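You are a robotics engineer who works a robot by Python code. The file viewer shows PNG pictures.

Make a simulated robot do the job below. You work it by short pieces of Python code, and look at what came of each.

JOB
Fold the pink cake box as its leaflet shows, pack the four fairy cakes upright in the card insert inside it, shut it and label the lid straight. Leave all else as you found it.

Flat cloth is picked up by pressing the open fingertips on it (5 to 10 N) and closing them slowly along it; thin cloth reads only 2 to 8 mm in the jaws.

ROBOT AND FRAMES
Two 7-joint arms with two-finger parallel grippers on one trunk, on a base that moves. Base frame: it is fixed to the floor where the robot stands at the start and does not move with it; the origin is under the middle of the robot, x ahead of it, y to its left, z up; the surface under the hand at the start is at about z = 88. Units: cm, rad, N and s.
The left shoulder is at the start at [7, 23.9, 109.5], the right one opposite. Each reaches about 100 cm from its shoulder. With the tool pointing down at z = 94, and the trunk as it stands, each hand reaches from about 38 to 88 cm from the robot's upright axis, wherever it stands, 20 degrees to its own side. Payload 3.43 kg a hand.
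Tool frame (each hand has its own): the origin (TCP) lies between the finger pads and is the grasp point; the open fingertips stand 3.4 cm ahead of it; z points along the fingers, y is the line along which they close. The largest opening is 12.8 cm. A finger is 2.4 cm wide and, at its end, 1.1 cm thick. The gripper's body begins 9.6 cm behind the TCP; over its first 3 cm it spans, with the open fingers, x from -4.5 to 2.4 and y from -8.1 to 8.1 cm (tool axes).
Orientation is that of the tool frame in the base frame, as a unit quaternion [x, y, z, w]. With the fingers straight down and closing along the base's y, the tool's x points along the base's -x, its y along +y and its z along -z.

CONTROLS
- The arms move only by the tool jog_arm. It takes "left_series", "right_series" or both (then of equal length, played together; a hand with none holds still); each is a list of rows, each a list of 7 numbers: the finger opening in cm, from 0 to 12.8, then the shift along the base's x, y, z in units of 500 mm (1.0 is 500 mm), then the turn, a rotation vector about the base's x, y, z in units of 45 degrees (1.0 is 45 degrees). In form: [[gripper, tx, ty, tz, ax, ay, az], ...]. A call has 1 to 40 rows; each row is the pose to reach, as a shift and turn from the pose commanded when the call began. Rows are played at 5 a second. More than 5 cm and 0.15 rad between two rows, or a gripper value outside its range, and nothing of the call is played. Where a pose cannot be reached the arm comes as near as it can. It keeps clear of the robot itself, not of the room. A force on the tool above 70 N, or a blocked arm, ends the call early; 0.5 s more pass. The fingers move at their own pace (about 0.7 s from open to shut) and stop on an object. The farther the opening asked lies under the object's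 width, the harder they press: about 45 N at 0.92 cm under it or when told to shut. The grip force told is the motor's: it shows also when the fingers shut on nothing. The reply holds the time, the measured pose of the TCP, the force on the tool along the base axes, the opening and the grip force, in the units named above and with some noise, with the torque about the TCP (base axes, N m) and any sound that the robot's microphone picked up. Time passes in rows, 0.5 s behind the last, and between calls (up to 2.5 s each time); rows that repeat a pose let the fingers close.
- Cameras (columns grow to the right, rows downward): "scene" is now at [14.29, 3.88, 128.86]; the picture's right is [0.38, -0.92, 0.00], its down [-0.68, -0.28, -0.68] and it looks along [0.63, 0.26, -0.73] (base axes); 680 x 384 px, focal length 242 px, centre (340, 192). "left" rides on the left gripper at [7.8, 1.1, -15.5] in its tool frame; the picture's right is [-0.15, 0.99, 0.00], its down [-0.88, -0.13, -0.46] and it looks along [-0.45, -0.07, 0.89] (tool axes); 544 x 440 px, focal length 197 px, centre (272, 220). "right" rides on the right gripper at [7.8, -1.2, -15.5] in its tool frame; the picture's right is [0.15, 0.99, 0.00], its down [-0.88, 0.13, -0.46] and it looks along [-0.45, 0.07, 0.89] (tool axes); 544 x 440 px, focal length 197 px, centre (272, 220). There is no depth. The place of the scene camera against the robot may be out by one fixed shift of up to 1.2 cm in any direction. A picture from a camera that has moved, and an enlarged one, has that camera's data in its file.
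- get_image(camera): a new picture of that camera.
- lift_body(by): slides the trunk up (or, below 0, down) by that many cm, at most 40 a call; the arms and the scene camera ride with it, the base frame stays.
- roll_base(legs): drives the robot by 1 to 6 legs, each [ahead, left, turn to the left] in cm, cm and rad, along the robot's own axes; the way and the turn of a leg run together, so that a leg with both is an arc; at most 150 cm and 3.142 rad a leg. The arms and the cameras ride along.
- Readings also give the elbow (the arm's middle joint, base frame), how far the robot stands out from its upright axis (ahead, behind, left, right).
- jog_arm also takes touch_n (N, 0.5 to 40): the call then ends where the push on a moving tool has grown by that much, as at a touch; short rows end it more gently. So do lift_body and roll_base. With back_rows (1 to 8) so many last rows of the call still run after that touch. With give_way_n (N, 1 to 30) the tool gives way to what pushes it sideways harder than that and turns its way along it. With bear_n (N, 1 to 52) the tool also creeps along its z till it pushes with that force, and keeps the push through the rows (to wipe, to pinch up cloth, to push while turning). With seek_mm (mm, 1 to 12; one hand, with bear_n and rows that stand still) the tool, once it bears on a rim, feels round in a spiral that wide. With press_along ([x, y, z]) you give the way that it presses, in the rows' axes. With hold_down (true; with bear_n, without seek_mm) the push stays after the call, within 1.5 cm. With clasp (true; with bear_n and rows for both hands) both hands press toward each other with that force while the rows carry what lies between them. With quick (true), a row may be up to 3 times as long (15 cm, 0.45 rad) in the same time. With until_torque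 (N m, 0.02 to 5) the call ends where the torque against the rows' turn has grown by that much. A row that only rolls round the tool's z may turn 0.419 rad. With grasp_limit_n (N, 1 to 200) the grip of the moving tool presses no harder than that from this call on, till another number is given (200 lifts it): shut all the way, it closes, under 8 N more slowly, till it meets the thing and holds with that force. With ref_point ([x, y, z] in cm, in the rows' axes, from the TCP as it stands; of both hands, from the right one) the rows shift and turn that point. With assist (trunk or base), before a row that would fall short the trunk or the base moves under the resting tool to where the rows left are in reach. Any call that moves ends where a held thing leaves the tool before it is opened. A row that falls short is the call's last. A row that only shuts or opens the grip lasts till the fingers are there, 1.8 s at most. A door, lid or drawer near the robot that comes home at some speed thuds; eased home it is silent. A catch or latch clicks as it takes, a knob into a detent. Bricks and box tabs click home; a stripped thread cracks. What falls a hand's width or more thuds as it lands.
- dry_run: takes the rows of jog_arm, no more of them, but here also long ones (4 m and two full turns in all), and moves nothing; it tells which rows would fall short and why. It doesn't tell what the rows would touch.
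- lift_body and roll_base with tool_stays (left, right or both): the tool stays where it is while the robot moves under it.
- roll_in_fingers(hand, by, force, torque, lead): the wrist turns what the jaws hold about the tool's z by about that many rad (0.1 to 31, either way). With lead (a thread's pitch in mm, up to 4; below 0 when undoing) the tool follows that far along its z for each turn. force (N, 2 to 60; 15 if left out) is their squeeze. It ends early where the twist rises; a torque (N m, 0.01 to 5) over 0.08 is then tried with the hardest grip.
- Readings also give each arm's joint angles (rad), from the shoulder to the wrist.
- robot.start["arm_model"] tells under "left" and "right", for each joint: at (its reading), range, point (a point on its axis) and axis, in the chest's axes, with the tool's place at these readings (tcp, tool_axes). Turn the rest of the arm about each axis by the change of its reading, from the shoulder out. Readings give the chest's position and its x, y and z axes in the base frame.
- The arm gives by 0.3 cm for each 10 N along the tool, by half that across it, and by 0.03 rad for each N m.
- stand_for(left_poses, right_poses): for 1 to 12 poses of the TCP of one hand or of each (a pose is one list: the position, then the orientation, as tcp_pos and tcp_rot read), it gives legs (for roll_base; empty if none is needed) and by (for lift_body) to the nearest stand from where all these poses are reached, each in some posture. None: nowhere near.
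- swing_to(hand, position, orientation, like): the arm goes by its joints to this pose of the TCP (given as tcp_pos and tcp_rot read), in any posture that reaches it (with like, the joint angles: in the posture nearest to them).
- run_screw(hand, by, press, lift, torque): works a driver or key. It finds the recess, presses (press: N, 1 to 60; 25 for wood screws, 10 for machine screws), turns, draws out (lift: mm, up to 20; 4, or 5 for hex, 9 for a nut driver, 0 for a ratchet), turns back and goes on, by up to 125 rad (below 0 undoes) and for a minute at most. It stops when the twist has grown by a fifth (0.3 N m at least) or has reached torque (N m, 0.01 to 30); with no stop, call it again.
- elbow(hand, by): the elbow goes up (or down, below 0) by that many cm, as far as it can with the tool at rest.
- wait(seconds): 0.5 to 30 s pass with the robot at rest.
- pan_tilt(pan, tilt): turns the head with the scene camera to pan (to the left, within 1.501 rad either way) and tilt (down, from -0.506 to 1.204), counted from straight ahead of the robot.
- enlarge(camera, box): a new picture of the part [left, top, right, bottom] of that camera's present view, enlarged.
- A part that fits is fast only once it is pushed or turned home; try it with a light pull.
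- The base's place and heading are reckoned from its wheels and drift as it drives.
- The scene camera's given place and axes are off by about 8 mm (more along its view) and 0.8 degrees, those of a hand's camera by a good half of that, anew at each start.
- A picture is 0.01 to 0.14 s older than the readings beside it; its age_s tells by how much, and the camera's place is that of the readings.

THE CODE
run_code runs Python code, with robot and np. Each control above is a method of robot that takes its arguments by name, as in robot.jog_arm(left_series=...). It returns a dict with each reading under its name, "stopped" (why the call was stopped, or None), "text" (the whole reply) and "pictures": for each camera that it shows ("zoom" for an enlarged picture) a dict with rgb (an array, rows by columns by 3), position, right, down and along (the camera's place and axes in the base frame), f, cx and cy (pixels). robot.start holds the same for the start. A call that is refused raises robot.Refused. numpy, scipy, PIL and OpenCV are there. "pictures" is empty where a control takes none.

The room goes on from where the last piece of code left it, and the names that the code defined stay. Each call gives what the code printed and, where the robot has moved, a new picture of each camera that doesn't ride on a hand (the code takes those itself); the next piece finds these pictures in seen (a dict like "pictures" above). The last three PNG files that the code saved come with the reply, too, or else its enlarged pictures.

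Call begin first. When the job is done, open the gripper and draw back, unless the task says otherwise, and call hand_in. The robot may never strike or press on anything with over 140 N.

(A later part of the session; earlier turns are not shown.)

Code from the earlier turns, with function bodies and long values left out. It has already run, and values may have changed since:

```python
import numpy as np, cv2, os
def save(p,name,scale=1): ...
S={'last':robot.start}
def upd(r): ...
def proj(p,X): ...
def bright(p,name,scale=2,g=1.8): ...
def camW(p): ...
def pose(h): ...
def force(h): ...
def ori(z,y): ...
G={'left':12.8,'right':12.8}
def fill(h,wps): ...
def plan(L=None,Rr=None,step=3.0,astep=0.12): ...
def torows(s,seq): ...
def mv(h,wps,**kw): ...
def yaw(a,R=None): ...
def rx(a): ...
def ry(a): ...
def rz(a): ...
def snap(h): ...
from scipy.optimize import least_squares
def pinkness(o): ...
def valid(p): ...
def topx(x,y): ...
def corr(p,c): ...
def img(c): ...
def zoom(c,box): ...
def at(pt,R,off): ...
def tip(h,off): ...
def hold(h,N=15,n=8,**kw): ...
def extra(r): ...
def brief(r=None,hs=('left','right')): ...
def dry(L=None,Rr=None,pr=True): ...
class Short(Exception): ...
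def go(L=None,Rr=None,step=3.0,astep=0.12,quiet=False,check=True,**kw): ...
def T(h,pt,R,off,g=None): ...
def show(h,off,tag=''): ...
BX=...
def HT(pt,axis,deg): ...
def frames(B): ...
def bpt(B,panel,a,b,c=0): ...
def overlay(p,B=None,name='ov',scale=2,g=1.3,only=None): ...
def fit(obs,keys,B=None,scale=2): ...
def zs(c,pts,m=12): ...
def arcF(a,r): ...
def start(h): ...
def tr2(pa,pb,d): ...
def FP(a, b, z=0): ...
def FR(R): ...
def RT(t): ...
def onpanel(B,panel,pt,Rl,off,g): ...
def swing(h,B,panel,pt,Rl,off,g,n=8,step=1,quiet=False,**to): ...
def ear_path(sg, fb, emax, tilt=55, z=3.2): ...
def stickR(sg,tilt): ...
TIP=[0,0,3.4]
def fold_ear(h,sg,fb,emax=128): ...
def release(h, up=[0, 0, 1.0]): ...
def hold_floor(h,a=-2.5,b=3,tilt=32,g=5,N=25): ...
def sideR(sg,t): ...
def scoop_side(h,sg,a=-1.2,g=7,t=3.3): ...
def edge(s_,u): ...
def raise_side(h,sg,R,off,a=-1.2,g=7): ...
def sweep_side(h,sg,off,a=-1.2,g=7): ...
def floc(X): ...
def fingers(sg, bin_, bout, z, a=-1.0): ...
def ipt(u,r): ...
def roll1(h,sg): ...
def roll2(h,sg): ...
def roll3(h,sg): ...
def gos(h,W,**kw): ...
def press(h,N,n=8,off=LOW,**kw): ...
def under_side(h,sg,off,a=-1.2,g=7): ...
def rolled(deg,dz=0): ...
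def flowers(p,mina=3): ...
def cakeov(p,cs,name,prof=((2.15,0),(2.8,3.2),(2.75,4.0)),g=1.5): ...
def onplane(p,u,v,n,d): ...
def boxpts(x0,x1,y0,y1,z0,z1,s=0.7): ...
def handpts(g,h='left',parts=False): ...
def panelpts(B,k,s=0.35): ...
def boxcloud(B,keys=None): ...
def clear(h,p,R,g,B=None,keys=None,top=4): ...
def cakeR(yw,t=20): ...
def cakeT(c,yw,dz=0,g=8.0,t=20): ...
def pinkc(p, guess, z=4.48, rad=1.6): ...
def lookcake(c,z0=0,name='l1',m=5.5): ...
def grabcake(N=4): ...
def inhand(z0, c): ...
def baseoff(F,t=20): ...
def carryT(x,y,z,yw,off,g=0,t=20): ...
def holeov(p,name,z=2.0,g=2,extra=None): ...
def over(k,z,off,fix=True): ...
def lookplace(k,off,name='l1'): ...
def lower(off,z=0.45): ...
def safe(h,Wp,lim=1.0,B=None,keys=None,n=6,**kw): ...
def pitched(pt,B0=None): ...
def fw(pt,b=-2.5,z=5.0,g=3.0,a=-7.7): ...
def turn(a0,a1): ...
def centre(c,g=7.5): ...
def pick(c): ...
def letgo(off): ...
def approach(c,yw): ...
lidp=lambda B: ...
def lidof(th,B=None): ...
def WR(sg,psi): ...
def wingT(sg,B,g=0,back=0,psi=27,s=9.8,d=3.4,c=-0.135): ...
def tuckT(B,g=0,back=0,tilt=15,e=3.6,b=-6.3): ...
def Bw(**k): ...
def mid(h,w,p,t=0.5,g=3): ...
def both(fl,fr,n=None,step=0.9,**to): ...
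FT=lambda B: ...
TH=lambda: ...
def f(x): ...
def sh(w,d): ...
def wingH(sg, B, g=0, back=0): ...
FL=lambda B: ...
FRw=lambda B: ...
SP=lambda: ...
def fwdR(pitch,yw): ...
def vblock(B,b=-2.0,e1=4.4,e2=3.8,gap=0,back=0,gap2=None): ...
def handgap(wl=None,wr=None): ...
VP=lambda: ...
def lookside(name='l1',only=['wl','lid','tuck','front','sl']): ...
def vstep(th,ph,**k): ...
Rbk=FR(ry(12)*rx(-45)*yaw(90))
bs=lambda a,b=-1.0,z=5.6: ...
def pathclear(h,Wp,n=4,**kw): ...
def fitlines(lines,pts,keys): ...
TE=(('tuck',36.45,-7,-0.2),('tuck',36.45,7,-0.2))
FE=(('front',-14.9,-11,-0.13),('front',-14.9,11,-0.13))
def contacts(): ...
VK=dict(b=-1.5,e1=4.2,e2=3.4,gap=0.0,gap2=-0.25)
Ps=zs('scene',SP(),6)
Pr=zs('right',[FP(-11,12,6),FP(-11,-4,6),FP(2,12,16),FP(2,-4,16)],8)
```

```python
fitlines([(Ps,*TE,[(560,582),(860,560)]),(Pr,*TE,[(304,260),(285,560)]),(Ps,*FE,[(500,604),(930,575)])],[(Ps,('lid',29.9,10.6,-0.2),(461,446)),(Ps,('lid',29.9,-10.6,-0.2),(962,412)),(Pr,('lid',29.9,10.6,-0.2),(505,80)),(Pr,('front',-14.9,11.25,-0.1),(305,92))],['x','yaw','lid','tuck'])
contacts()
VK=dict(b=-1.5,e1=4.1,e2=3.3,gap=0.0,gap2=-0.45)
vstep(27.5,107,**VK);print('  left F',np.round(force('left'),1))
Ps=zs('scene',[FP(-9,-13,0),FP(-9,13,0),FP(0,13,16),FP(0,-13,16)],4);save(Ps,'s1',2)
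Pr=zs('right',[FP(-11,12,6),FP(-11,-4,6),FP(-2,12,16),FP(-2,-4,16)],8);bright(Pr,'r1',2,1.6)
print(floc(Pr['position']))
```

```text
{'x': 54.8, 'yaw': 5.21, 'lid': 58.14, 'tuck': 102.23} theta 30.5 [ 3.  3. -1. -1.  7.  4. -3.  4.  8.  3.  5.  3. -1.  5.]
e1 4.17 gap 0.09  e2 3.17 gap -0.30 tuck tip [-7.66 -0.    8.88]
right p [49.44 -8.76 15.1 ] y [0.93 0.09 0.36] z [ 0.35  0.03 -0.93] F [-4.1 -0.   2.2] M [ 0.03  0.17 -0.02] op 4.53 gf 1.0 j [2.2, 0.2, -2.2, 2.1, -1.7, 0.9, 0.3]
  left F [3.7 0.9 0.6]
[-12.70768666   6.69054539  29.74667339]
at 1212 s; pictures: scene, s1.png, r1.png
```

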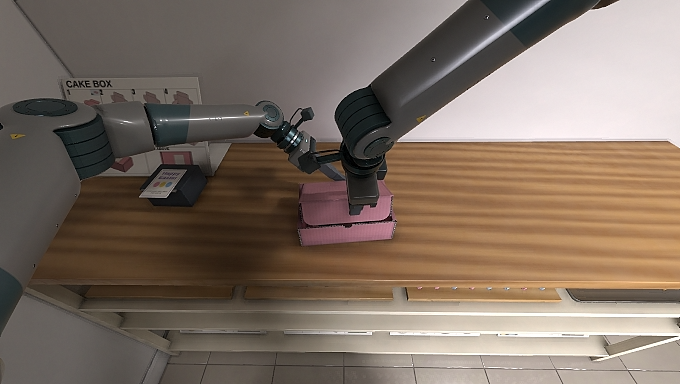

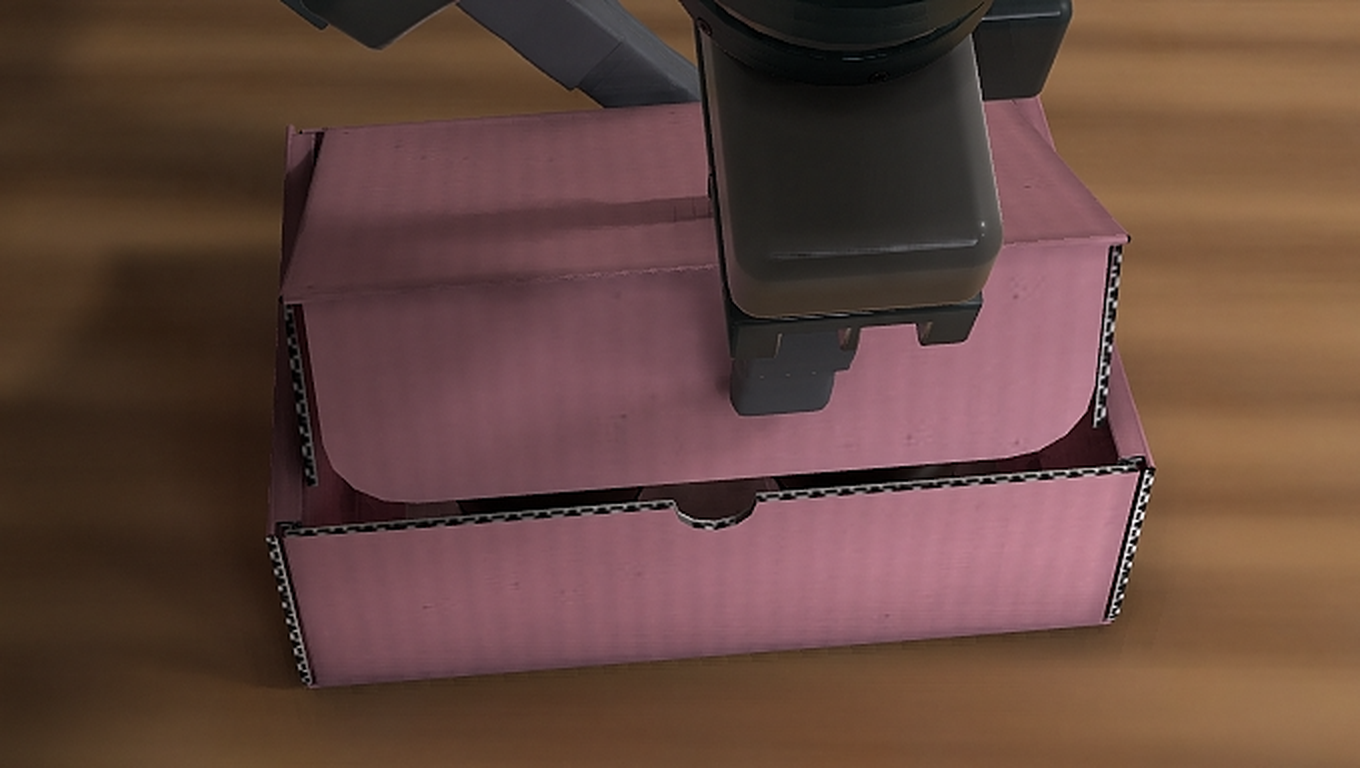

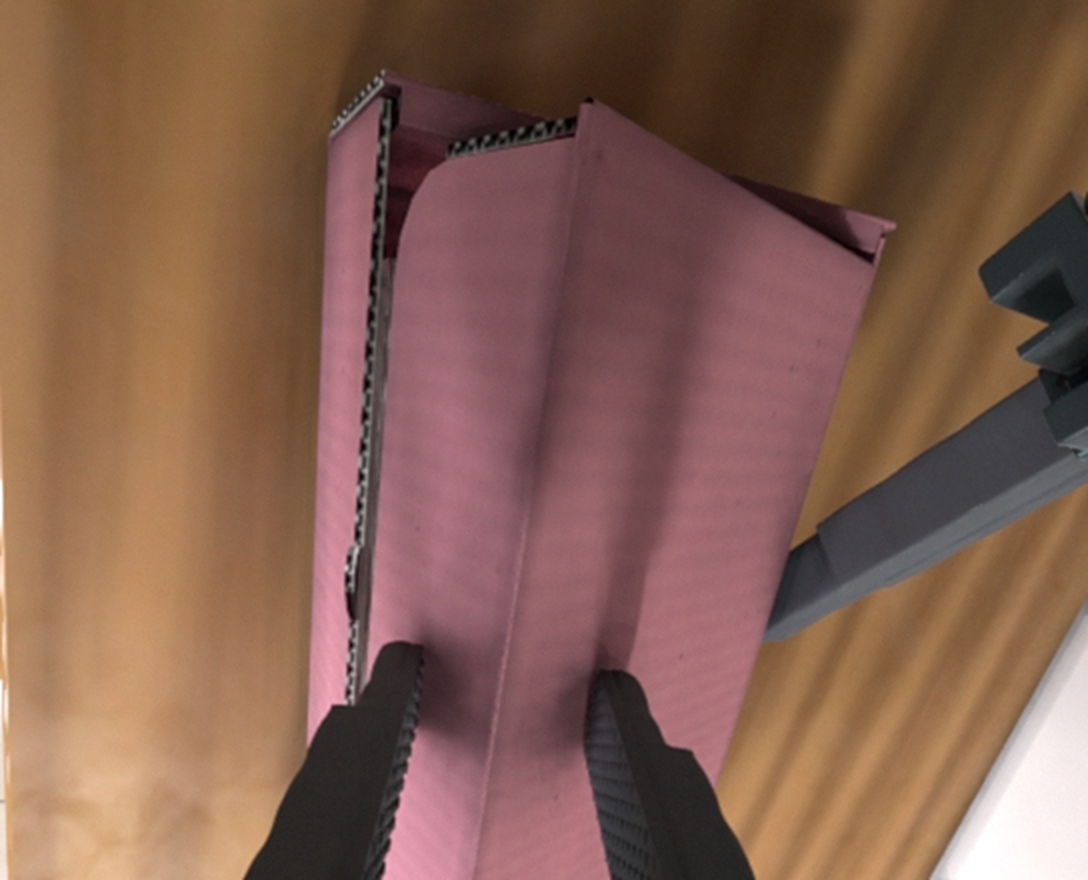

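```python
go(Rr=[vblock(Bw(th=th,tuck=107),**VK) for th in(26,24.5,23)],step=0.3,touch_n=4);BX['lid']=lidof(23)
Pr=zs('right',[FP(-11,12,6),FP(-11,-4,6),FP(-2,12,16),FP(-2,-4,16)],8);bright(Pr,'r0',2,1.6)
if S['last']['stopped']: raise RuntimeError('stopped')
go(Rr=[vblock(Bw(th=th,tuck=106.5),**VK)[:2]+(G['right'],) for th in(21.5,20,18.5)],step=0.3,touch_n=4);BX['lid']=lidof(18.5)
print('  left F',np.round(force('left'),1))
Ps=zs('scene',[FP(-9,-13,0),FP(-9,13,0),FP(0,13,16),FP(0,-13,16)],4);save(Ps,'s1',2)
Pr=zs('right',[FP(-11,12,6),FP(-11,-4,6),FP(-2,12,16),FP(-2,-4,16)],8);bright(Pr,'r1',2,1.6)
```

```text
right p [49.11 -8.79 14.14] y [0.9  0.09 0.43] z [ 0.43  0.04 -0.9 ] F [-3.2 -0.6  1.5] M [ 0.05  0.09 -0.03] op 4.54 gf 1.4 j [2.2, 0.2, -2.2, 2.2, -1.9, 0.9, 0.4]
right p [48.53 -8.81 13.06] y [0.86 0.08 0.5 ] z [ 0.5   0.05 -0.87] F [-3.9  0.   1.7] M [0.  0.1 0. ] op 4.54 gf 1.4 j [2.1, 0.2, -2.2, 2.3, -2.0, 1.0, 0.6]
  left F [ 3.4  0.  -0.6]
at 1215 s; pictures: scene, r0.png, s1.png, r1.png
```

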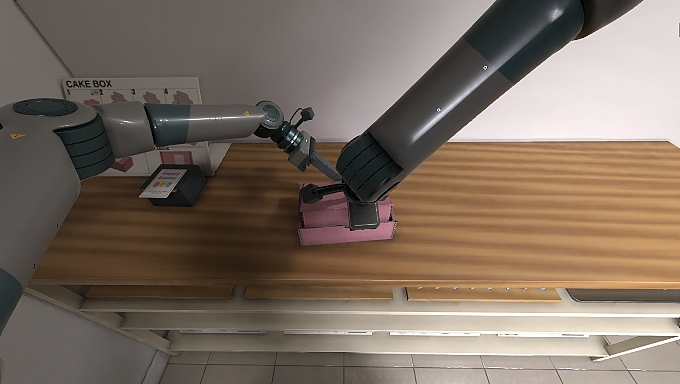

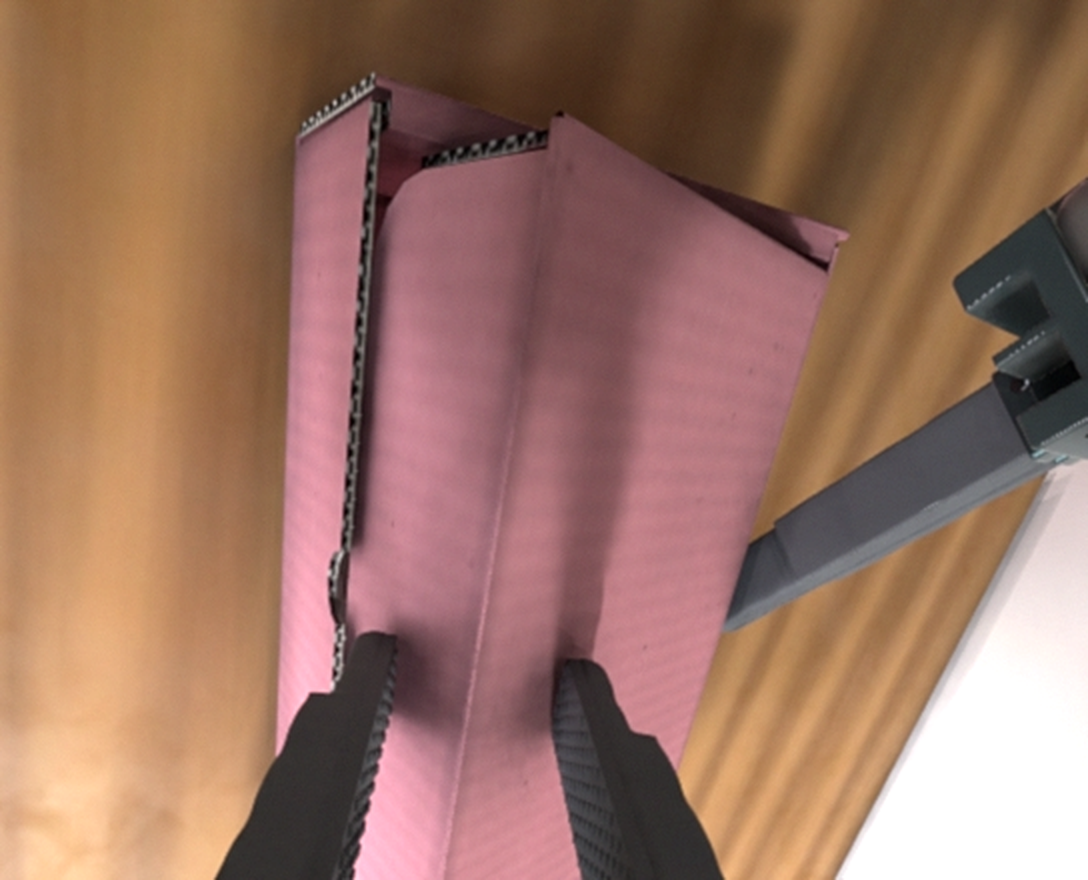

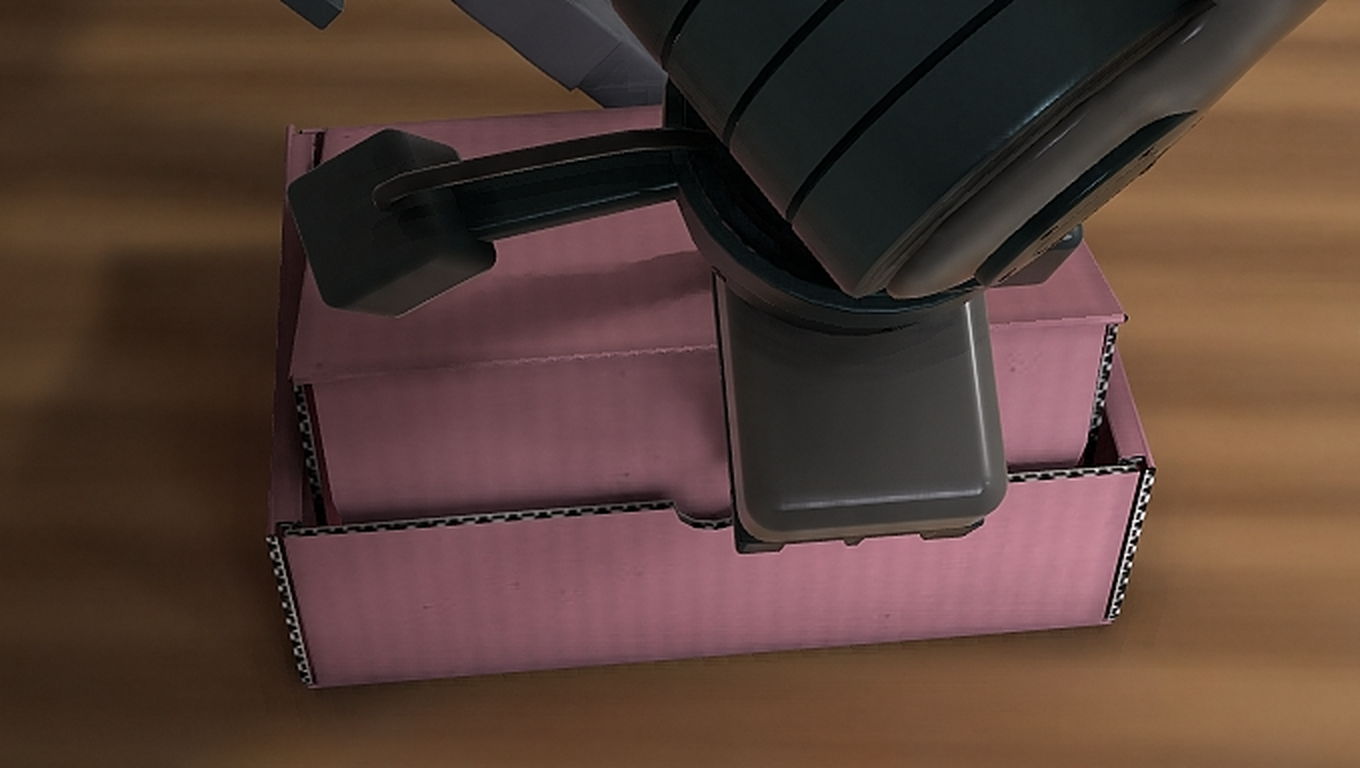

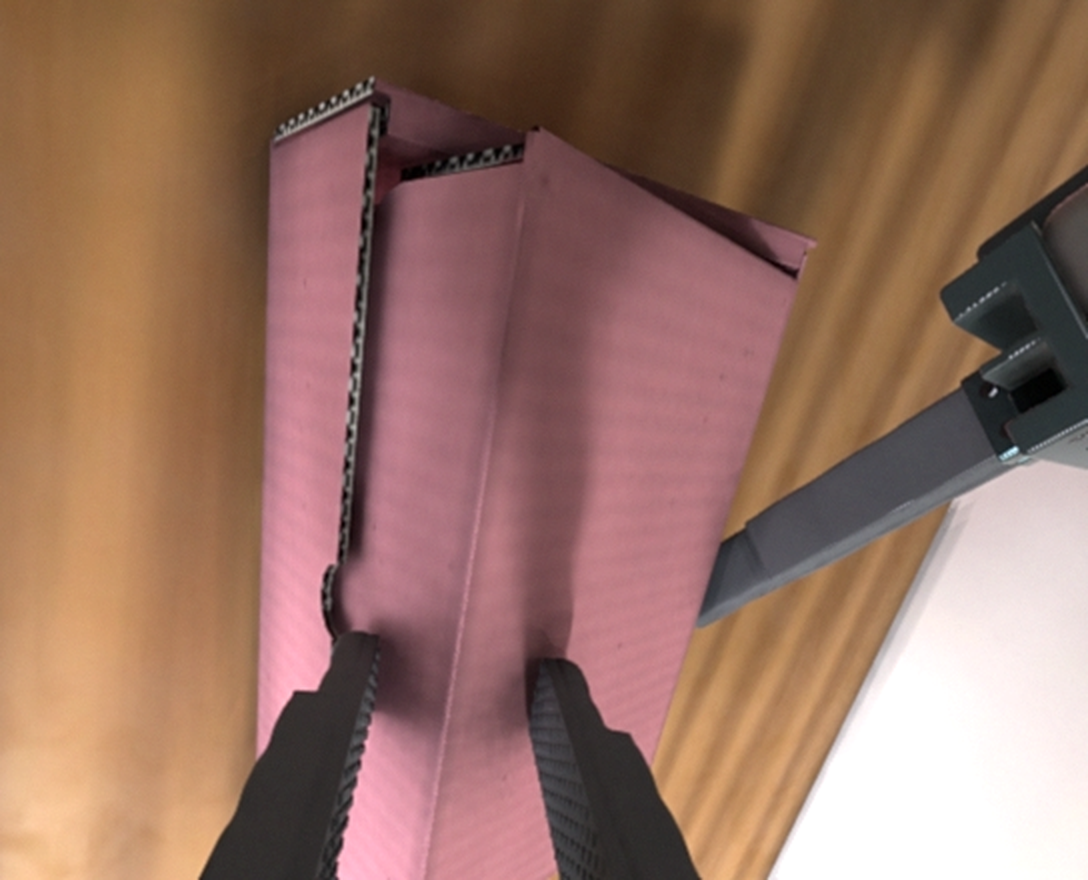

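```python
p,R=start('right')[:2];g=G['right'];yv=R.apply([0,1,0]);nv=frames(BX)['lid'][:3,2]
go(Rr=[(p-yv*d/2,R,g+d) for d in(0.4,0.8,1.3)]+[(p-yv*0.65,R,g+1.3)],step=1)
print('  left F',np.round(force('left'),1))
Pr=zs('right',[FP(-11,12,6),FP(-11,-4,6),FP(-2,12,16),FP(-2,-4,16)],8);bright(Pr,'r0',2,1.6)
p=start('right')[0]
go(Rr=[(p-nv*0.6,R,G['right'])],step=0.15)
r=upd(robot.wait(seconds=1));print(force('right'))
Pr=zs('right',[FP(-11,12,6),FP(-11,-4,6),FP(-2,12,16),FP(-2,-4,16)],8);bright(Pr,'r1',2,1.6)
Ps=zs('scene',[FP(-9,-13,0),FP(-9,13,0),FP(0,13,16),FP(0,-13,16)],4);save(Ps,'s1',2)
```

```text
right p [48.12 -8.79 12.67] y [0.86 0.08 0.5 ] z [ 0.5   0.05 -0.86] F [ 0.4 -0.5  1.1] M [ 0.03 -0.05  0.01] op 5.81 gf 0.3 j [2.1, 0.2, -2.2, 2.3, -2.1, 1.0, 0.6]
  left F [ 0.6 -0.9  0.5]
right p [48.29 -8.8  13.32] y [0.86 0.08 0.5 ] z [ 0.5   0.05 -0.87] F [-0.4 -0.6  0. ] M [0.02 0.01 0.04] op 5.82 gf 0.0 j [2.1, 0.2, -2.2, 2.3, -2.0, 1.0, 0.6]
[-0.89843445  0.11320574 -0.3       ]
at 1218 s; pictures: scene, r0.png, r1.png, s1.png
```

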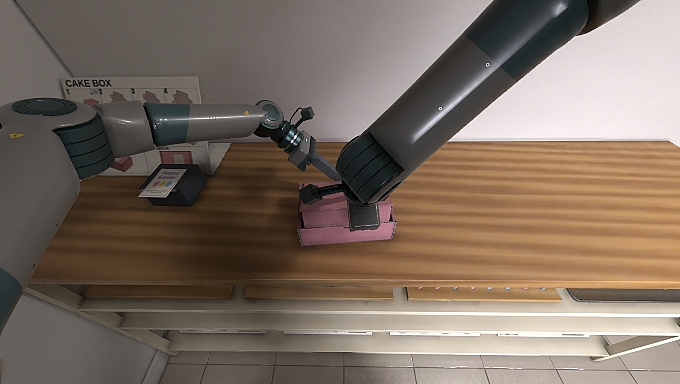

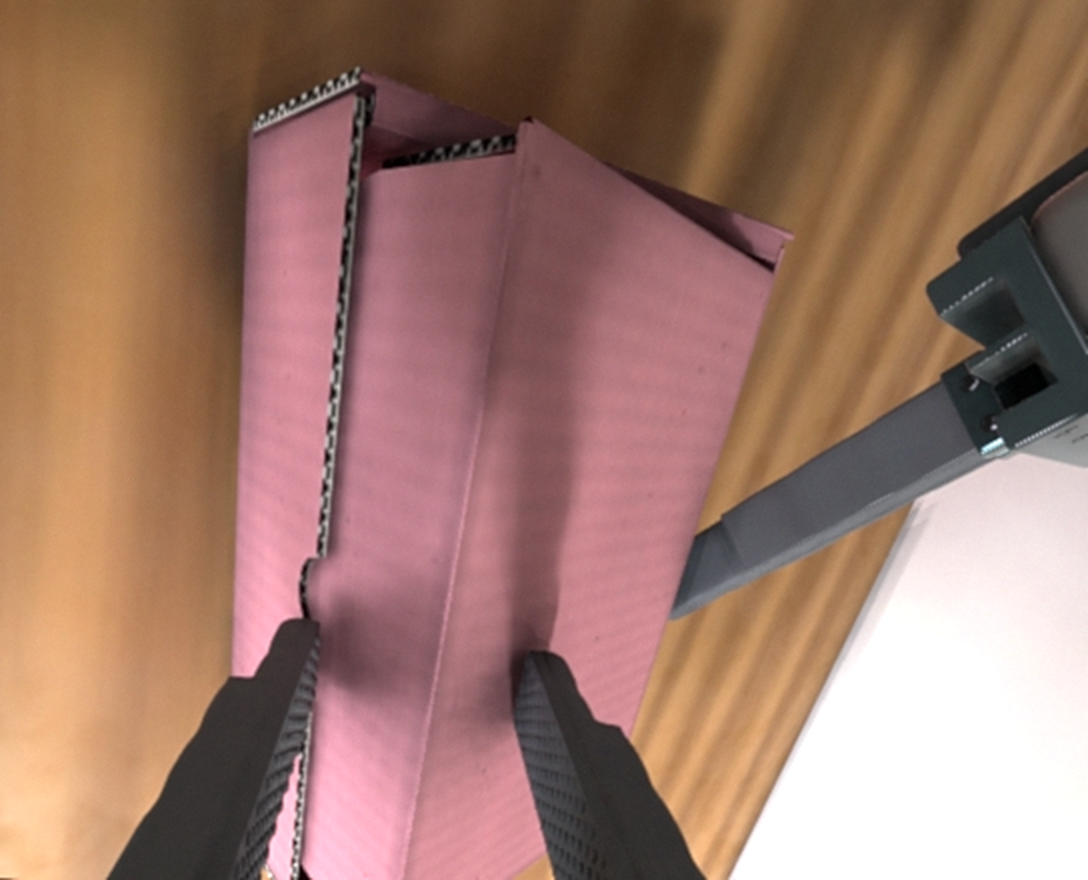

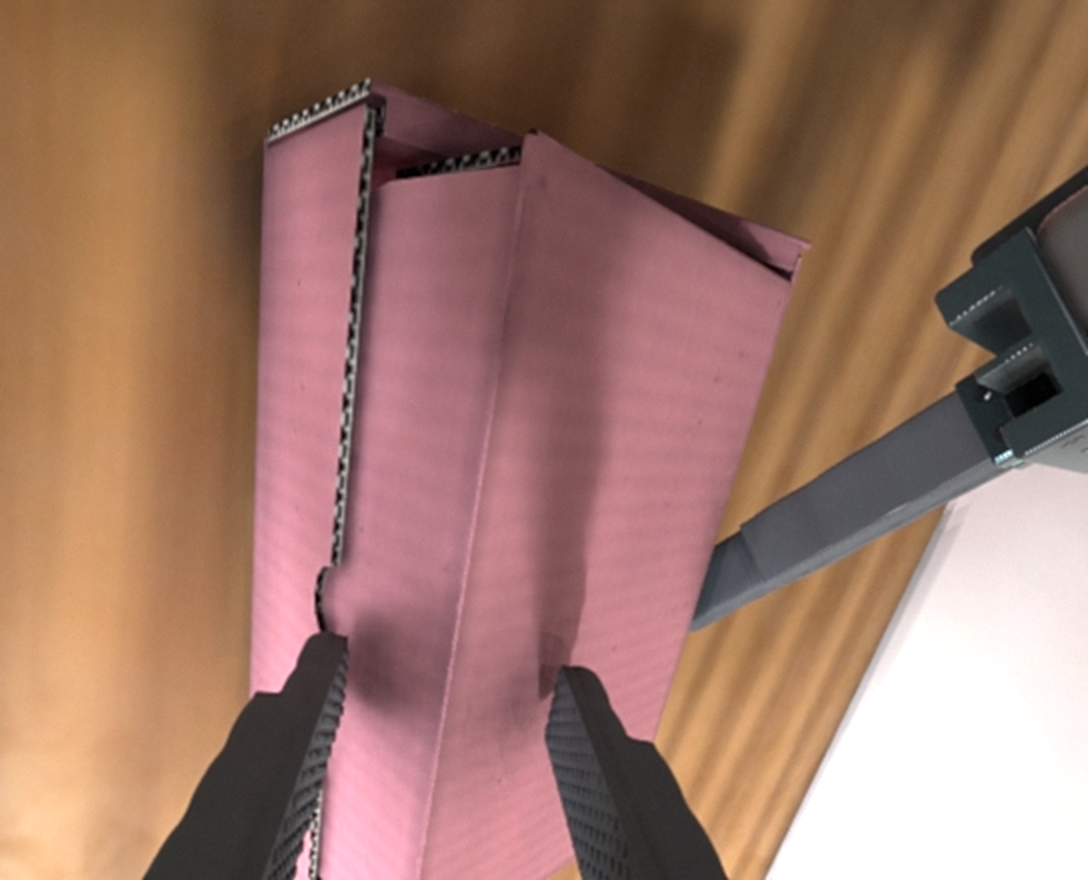

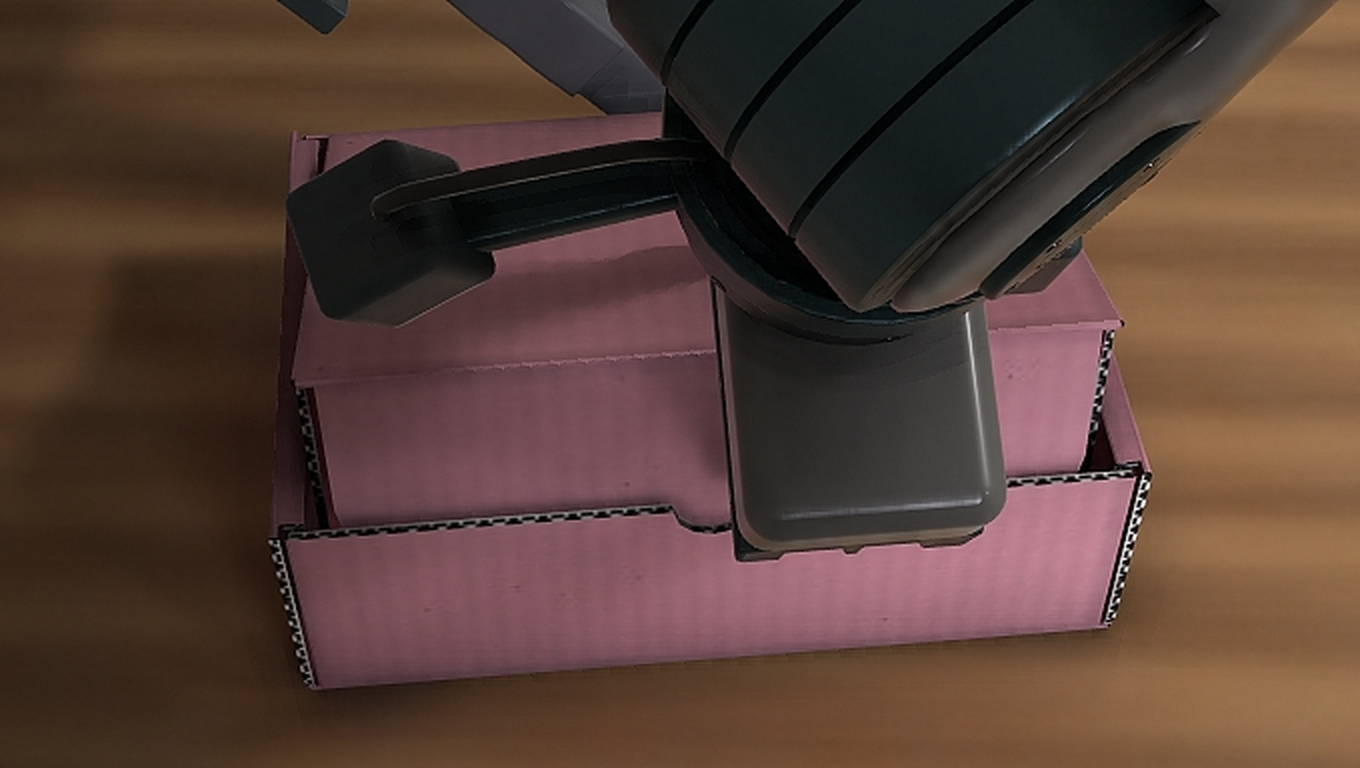

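```python
BX['tuck']=103
p,R=start('right')[:2]
safe('right',[(p+[-0.6,0,4.5],R,5.8)],lim=0.15,step=1)
safe('left',[bs(11),bs(12,10,14),T('left',FP(4,22,18),Rbk,TIP,0),T('left',FP(-6,20,12),FR(rx(-70)*yaw(90)),TIP,5)],lim=0.4,step=2.5)
Rp=FR(yaw(-90))
def lidpush(th,up=0,b=0): return T('right',bpt(Bw(th=th),'lid',27.4,b,-0.27)+rz(BX['yaw']).apply([0.9,0,up]),Rp,TIP,0)
safe('right',[lidpush(18.5,3),lidpush(18.5,0.6)],lim=0.4,step=1.5,grasp_limit_n=200)
VP=lambda:[FP(-9,12,2),FP(9,12,2),FP(-9,12,14),FP(9,12,12),FP(-9,-11,14)]
Pl=lookside()
```

```text
clear [(0.7, 'f-', 'tuck')]
right p [47.68 -8.75 17.77] y [0.86 0.08 0.5 ] z [ 0.5   0.05 -0.87] F [-0.3  0.3 -0.1] M [-0.01  0.02  0.01] op 5.82 gf 0.0 j [2.2, 0.2, -2.2, 2.3, -1.9, 1.0, 0.5]
clear [(0.6, 'f+', 'back'), (2.4, 'f+', 'back'), (6.8, 'f+', 'sl'), (8.9, 'body', 'disp')]
left p [46.63 15.96 13.21] y [-1.  -0.1 -0. ] z [ 0.09 -0.93 -0.35] F [0.2 0.1 0.2] M [-0.01  0.   -0.01] op 4.98 gf 0.1 j [1.3, 1.3, -1.6, 2.0, -0.4, 0.7, -1.6]
clear [(1.7, 'f-', 'lid'), (0.8, 'f-', 'lid')]
right p [51.48 -6.92 15.76] y [ 1.    0.09 -0.  ] z [-0. -0. -1.] F [-0.  -0.1 -0.1] M [-0.01  0.01 -0.01] op 0.0 gf 31.7 j [2.1, 0.2, -2.1, 1.8, -1.2, 1.1, -0.3]
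at 1226 s; pictures: scene, l1.png
```

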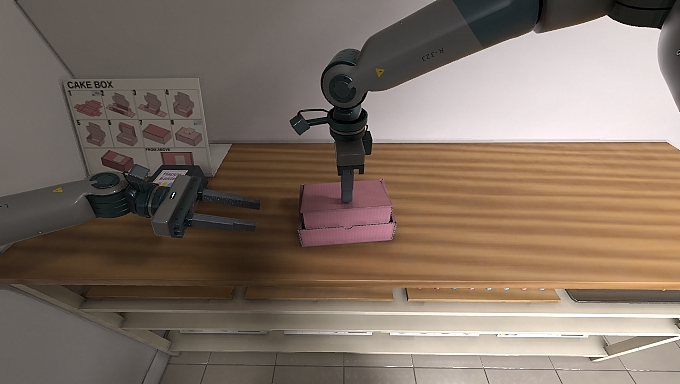

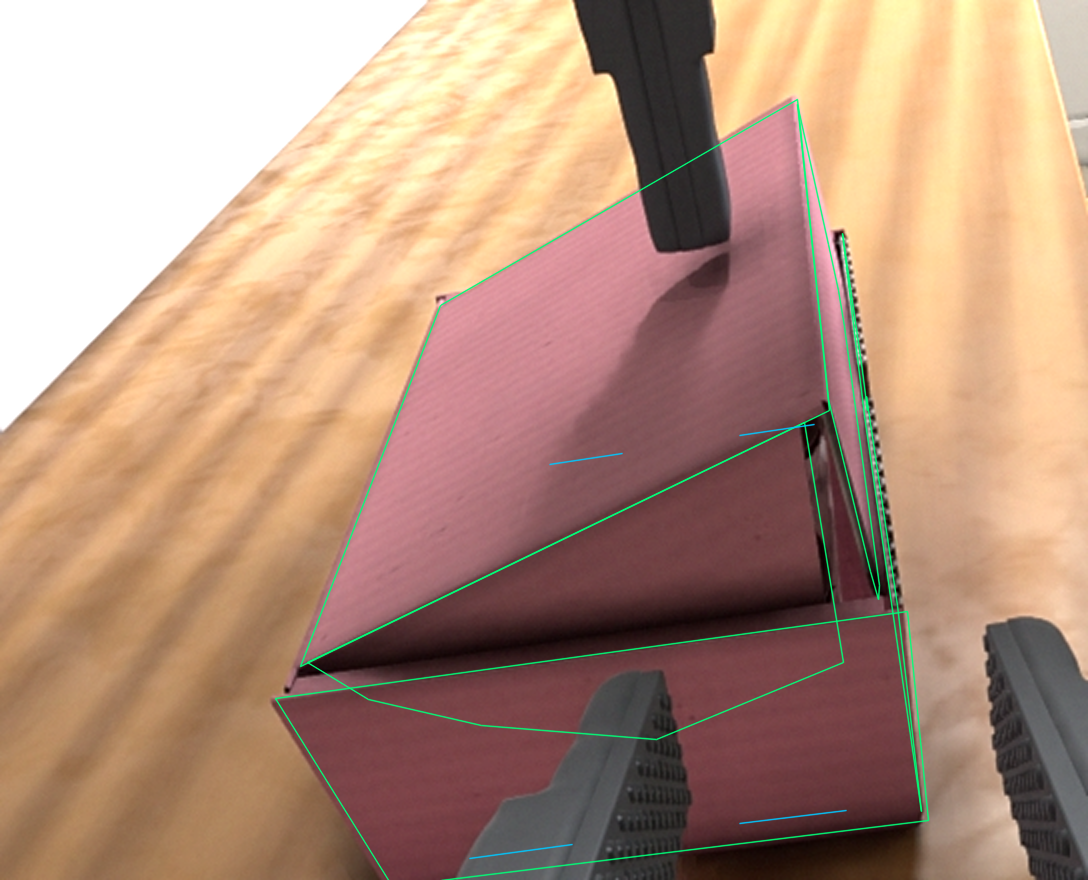

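```python
for th in(12,7,3):
    go(Rr=[lidpush(th)],step=0.35,touch_n=9)
    if S['last']['stopped']: break
    BX['lid']=lidof(th)
print(floc(tip('right',TIP)))
Pl=zs('left',[FP(-9,12,4),FP(9,12,4),FP(-9,-12,10),FP(9,-12,10)],3);bright(Pl,'l1',2,1.6)
Ps=zs('scene',[FP(-9,-13,0),FP(-9,13,0),FP(8,13,10),FP(8,-13,10)],4);save(Ps,'s1',2)
```

```text
right p [50.95 -6.99 13.77] y [ 1.    0.09 -0.  ] z [-0. -0. -1.] F [-1.3  0.2  3.2] M [ 0.05  0.08 -0.02] op 0.0 gf 32.0 j [2.0, 0.2, -2.1, 1.8, -1.2, 1.1, -0.3]
right p [50.94 -7.11 12.68] y [ 1.    0.09 -0.  ] z [-0. -0. -1.] F [ 0.8 -0.1  1.7] M [-0.02  0.03 -0.06] op 0.0 gf 31.7 j [2.0, 0.2, -2.2, 1.8, -1.2, 1.0, -0.3]
right p [50.72 -6.98 11.86] y [ 1.    0.09 -0.  ] z [-0. -0. -1.] F [-0.4 -0.1  3.2] M [-0.02  0.05  0.  ] op 0.0 gf 32.0 j [2.0, 0.2, -2.2, 1.8, -1.2, 1.0, -0.3]
[-4.10094176  0.06097639  8.46003403]
at 1230 s; pictures: scene, l1.png, s1.png
```

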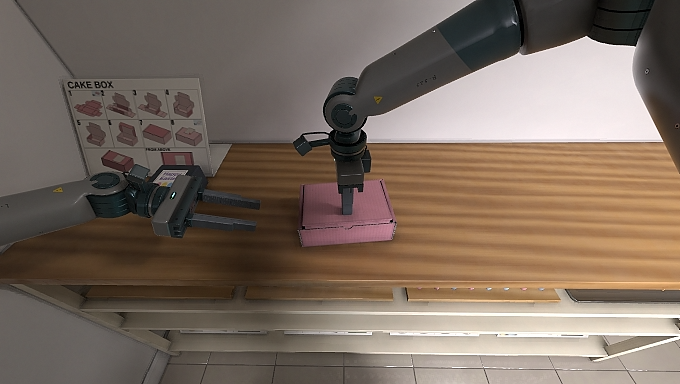

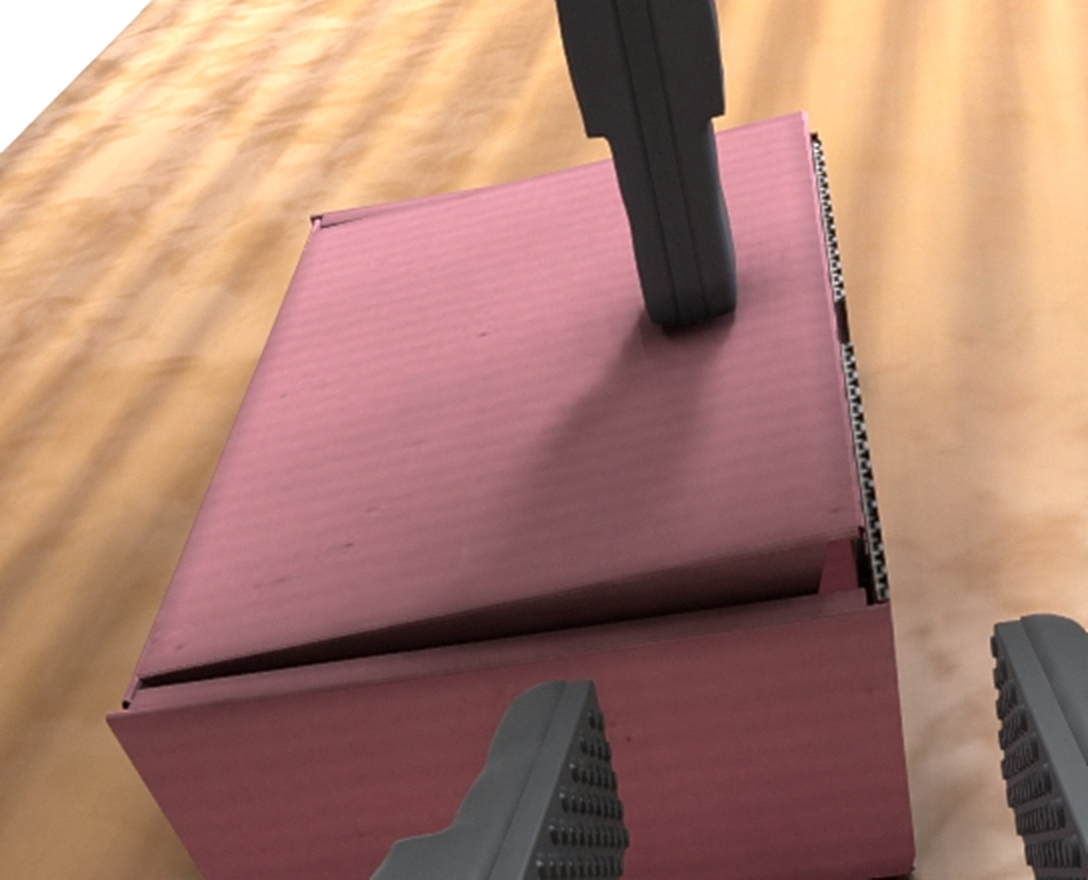

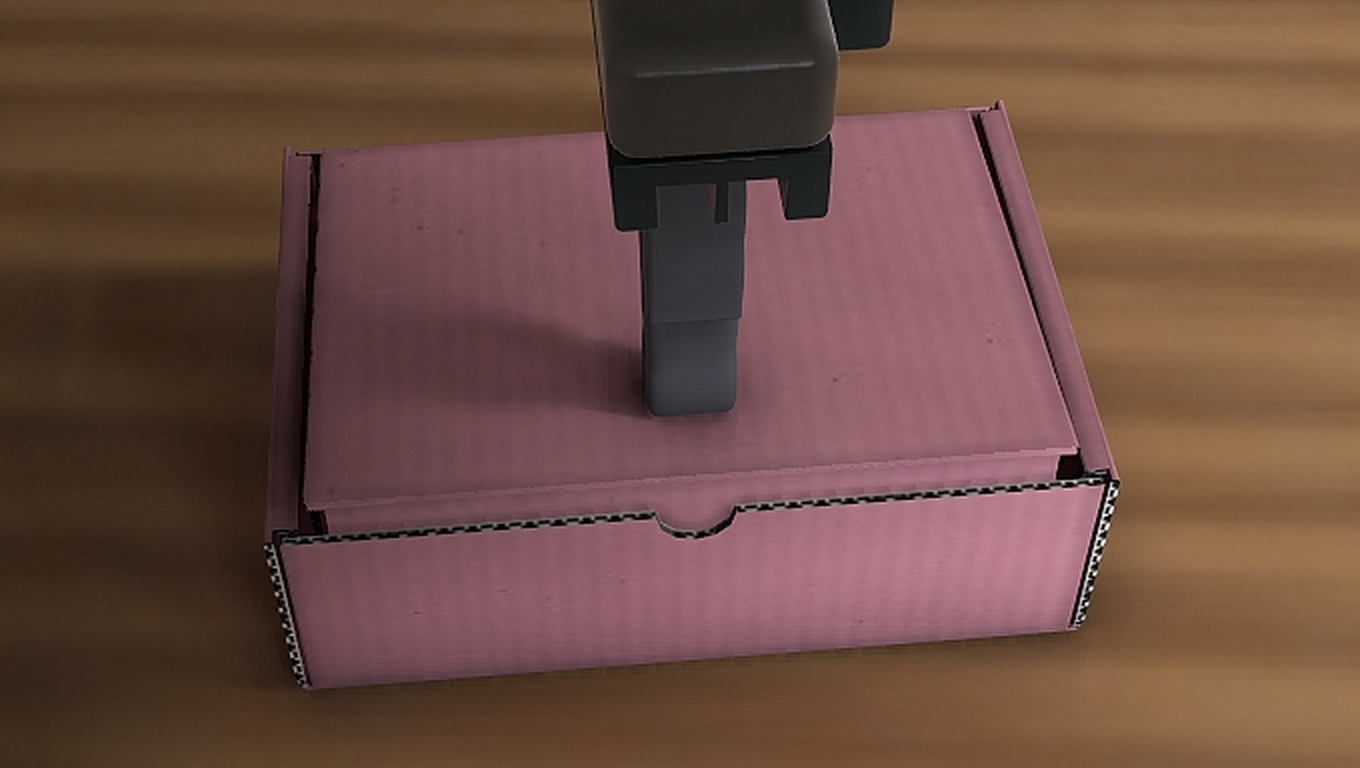

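```python
p,R=start('right')[:2]
go(Rr=[(p-[0,0,0.85],R,0)],step=0.12,touch_n=6)
r=upd(robot.wait(seconds=1));extra(r)
print(floc(tip('right',TIP)),force('right'))
def lidviews():
    Pl=zs('left',[FP(-9,12,4),FP(9,12,4),FP(-9,-12,10),FP(9,-12,10)],3);bright(Pl,'l1',2,1.6)
    Ps=zs('scene',[FP(-9,-13,0),FP(-9,13,0),FP(8,13,10),FP(8,-13,10)],4);save(Ps,'s1',2);return Pl,Ps
Pl,Ps=lidviews()
```

```text
right p [50.66 -7.09 11.08] y [ 1.    0.09 -0.  ] z [-0. -0. -1.] F [-0.8 -0.9  2.4] M [ 0.    0.   -0.03] op 0.0 gf 32.0 j [2.0, 0.2, -2.2, 1.8, -1.2, 1.0, -0.2]
[-4.17340002 -0.0453542   7.66002722] [0.23381538 0.97228101 1.6       ]
at 1233 s; pictures: scene, l1.png, s1.png
```

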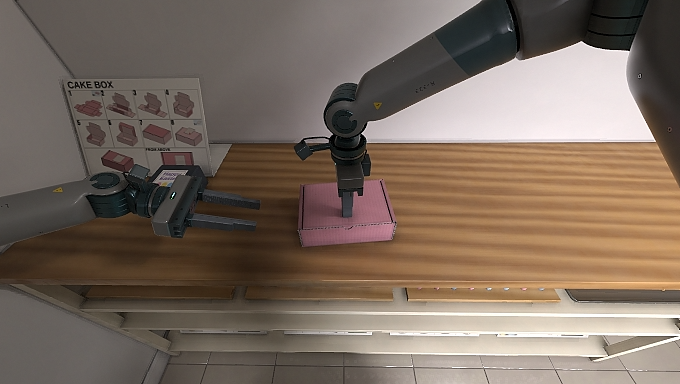

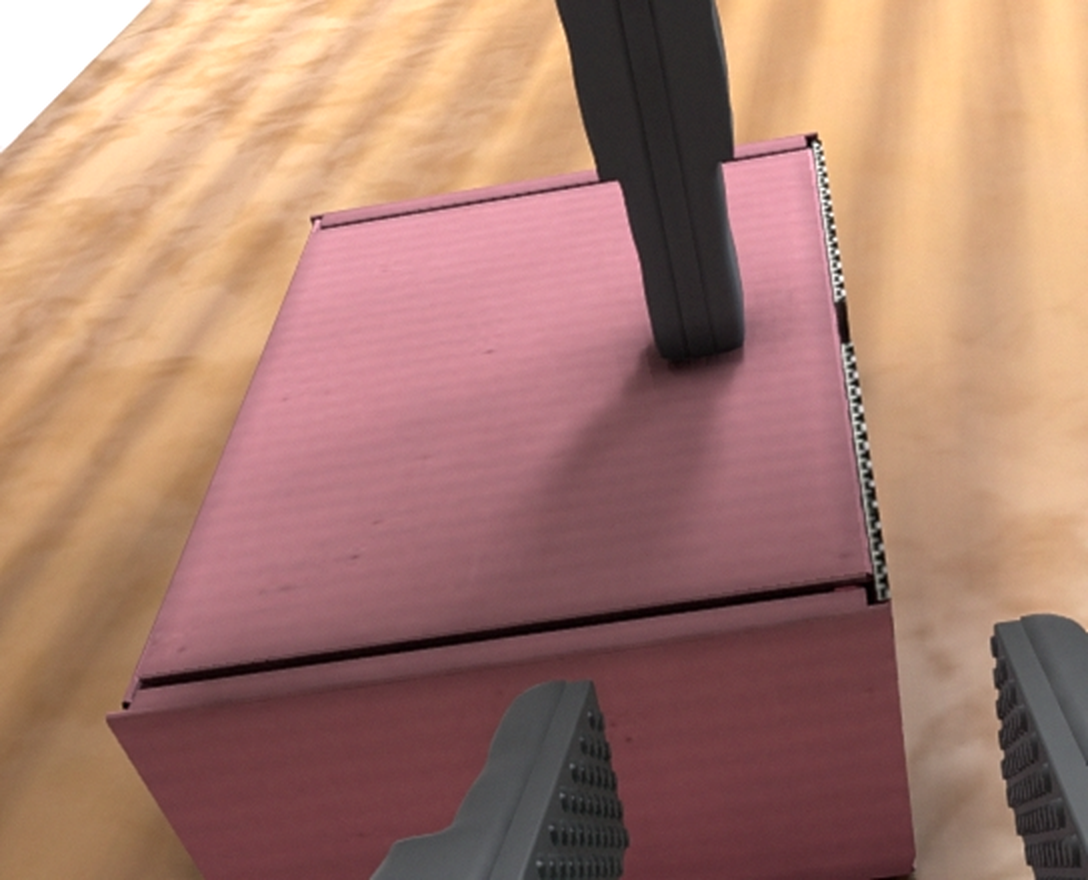

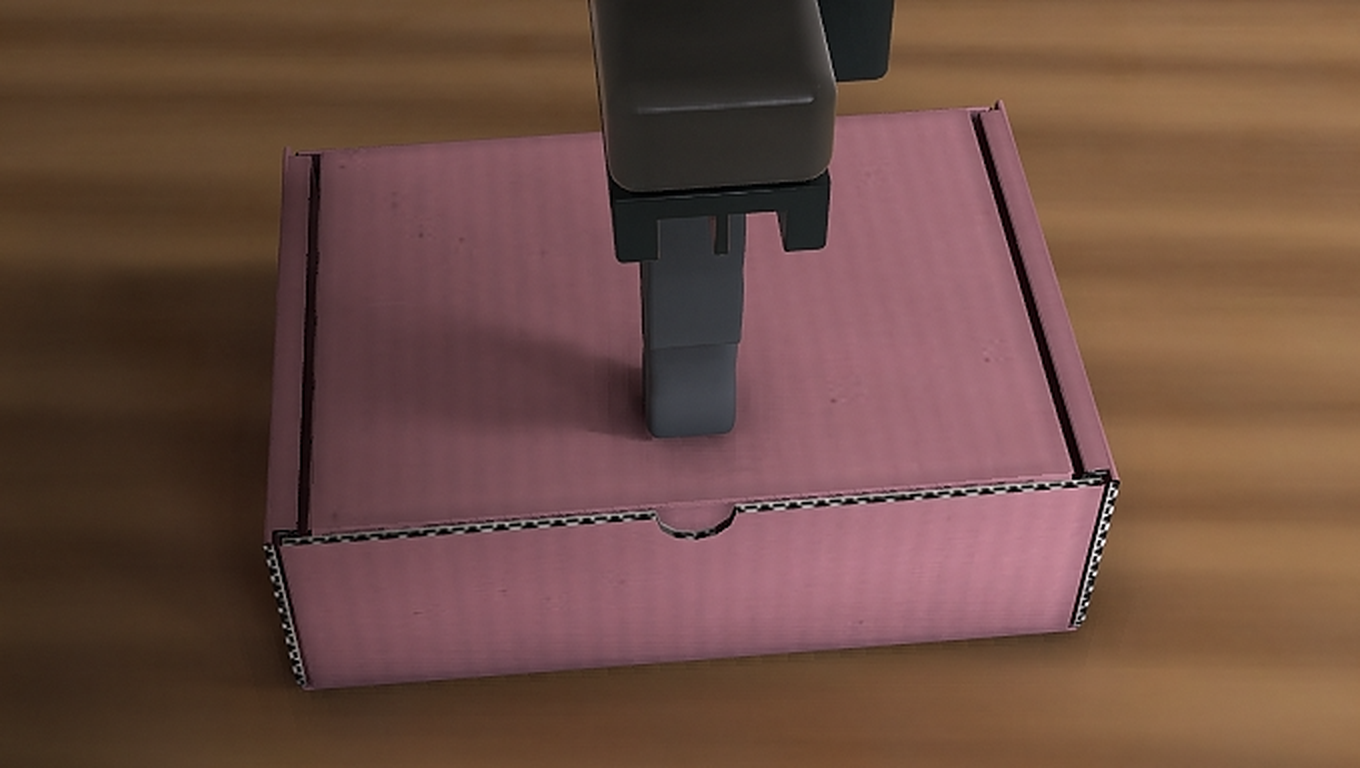

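```python
BX.update(lid=lidof(0),tuck=89)
r=upd(robot.wait(seconds=10));extra(r)
p,R=start('right')[:2]
go(Rr=[(p+[0,0,1.5],R,0)],step=0.3)
safe('right',[T('right',FP(-4,-18,18),FR(rx(25)*yaw(-90)),TIP,0)],lim=1)
r=upd(robot.wait(seconds=15));extra(r)
Pl,Ps=lidviews()
Zd=zs('scene',[[55,36,0],[55,52,0],[72,36,8],[72,52,8],[55,52,8]],5);bright(Zd,'s2',2,1.5)
```

```text
right p [50.68 -7.   12.47] y [ 1.    0.09 -0.  ] z [-0. -0. -1.] F [-0.  -0.2 -0.2] M [-0.01 -0.02  0.02] op 0.0 gf 32.0 j [2.0, 0.2, -2.1, 1.8, -1.2, 1.0, -0.3]
clear [(2.9, 'f+', 'lid')]
right p [ 52.43 -26.45  21.14] y [1.   0.09 0.  ] z [-0.03  0.42 -0.9 ] F [-0.3 -0.3  0.1] M [0.   0.   0.04] op 0.0 gf 32.1 j [2.0, 0.9, -2.0, 1.9, -1.0, 1.1, -0.8]
at 1262 s; pictures: scene, l1.png, s1.png, s2.png
```

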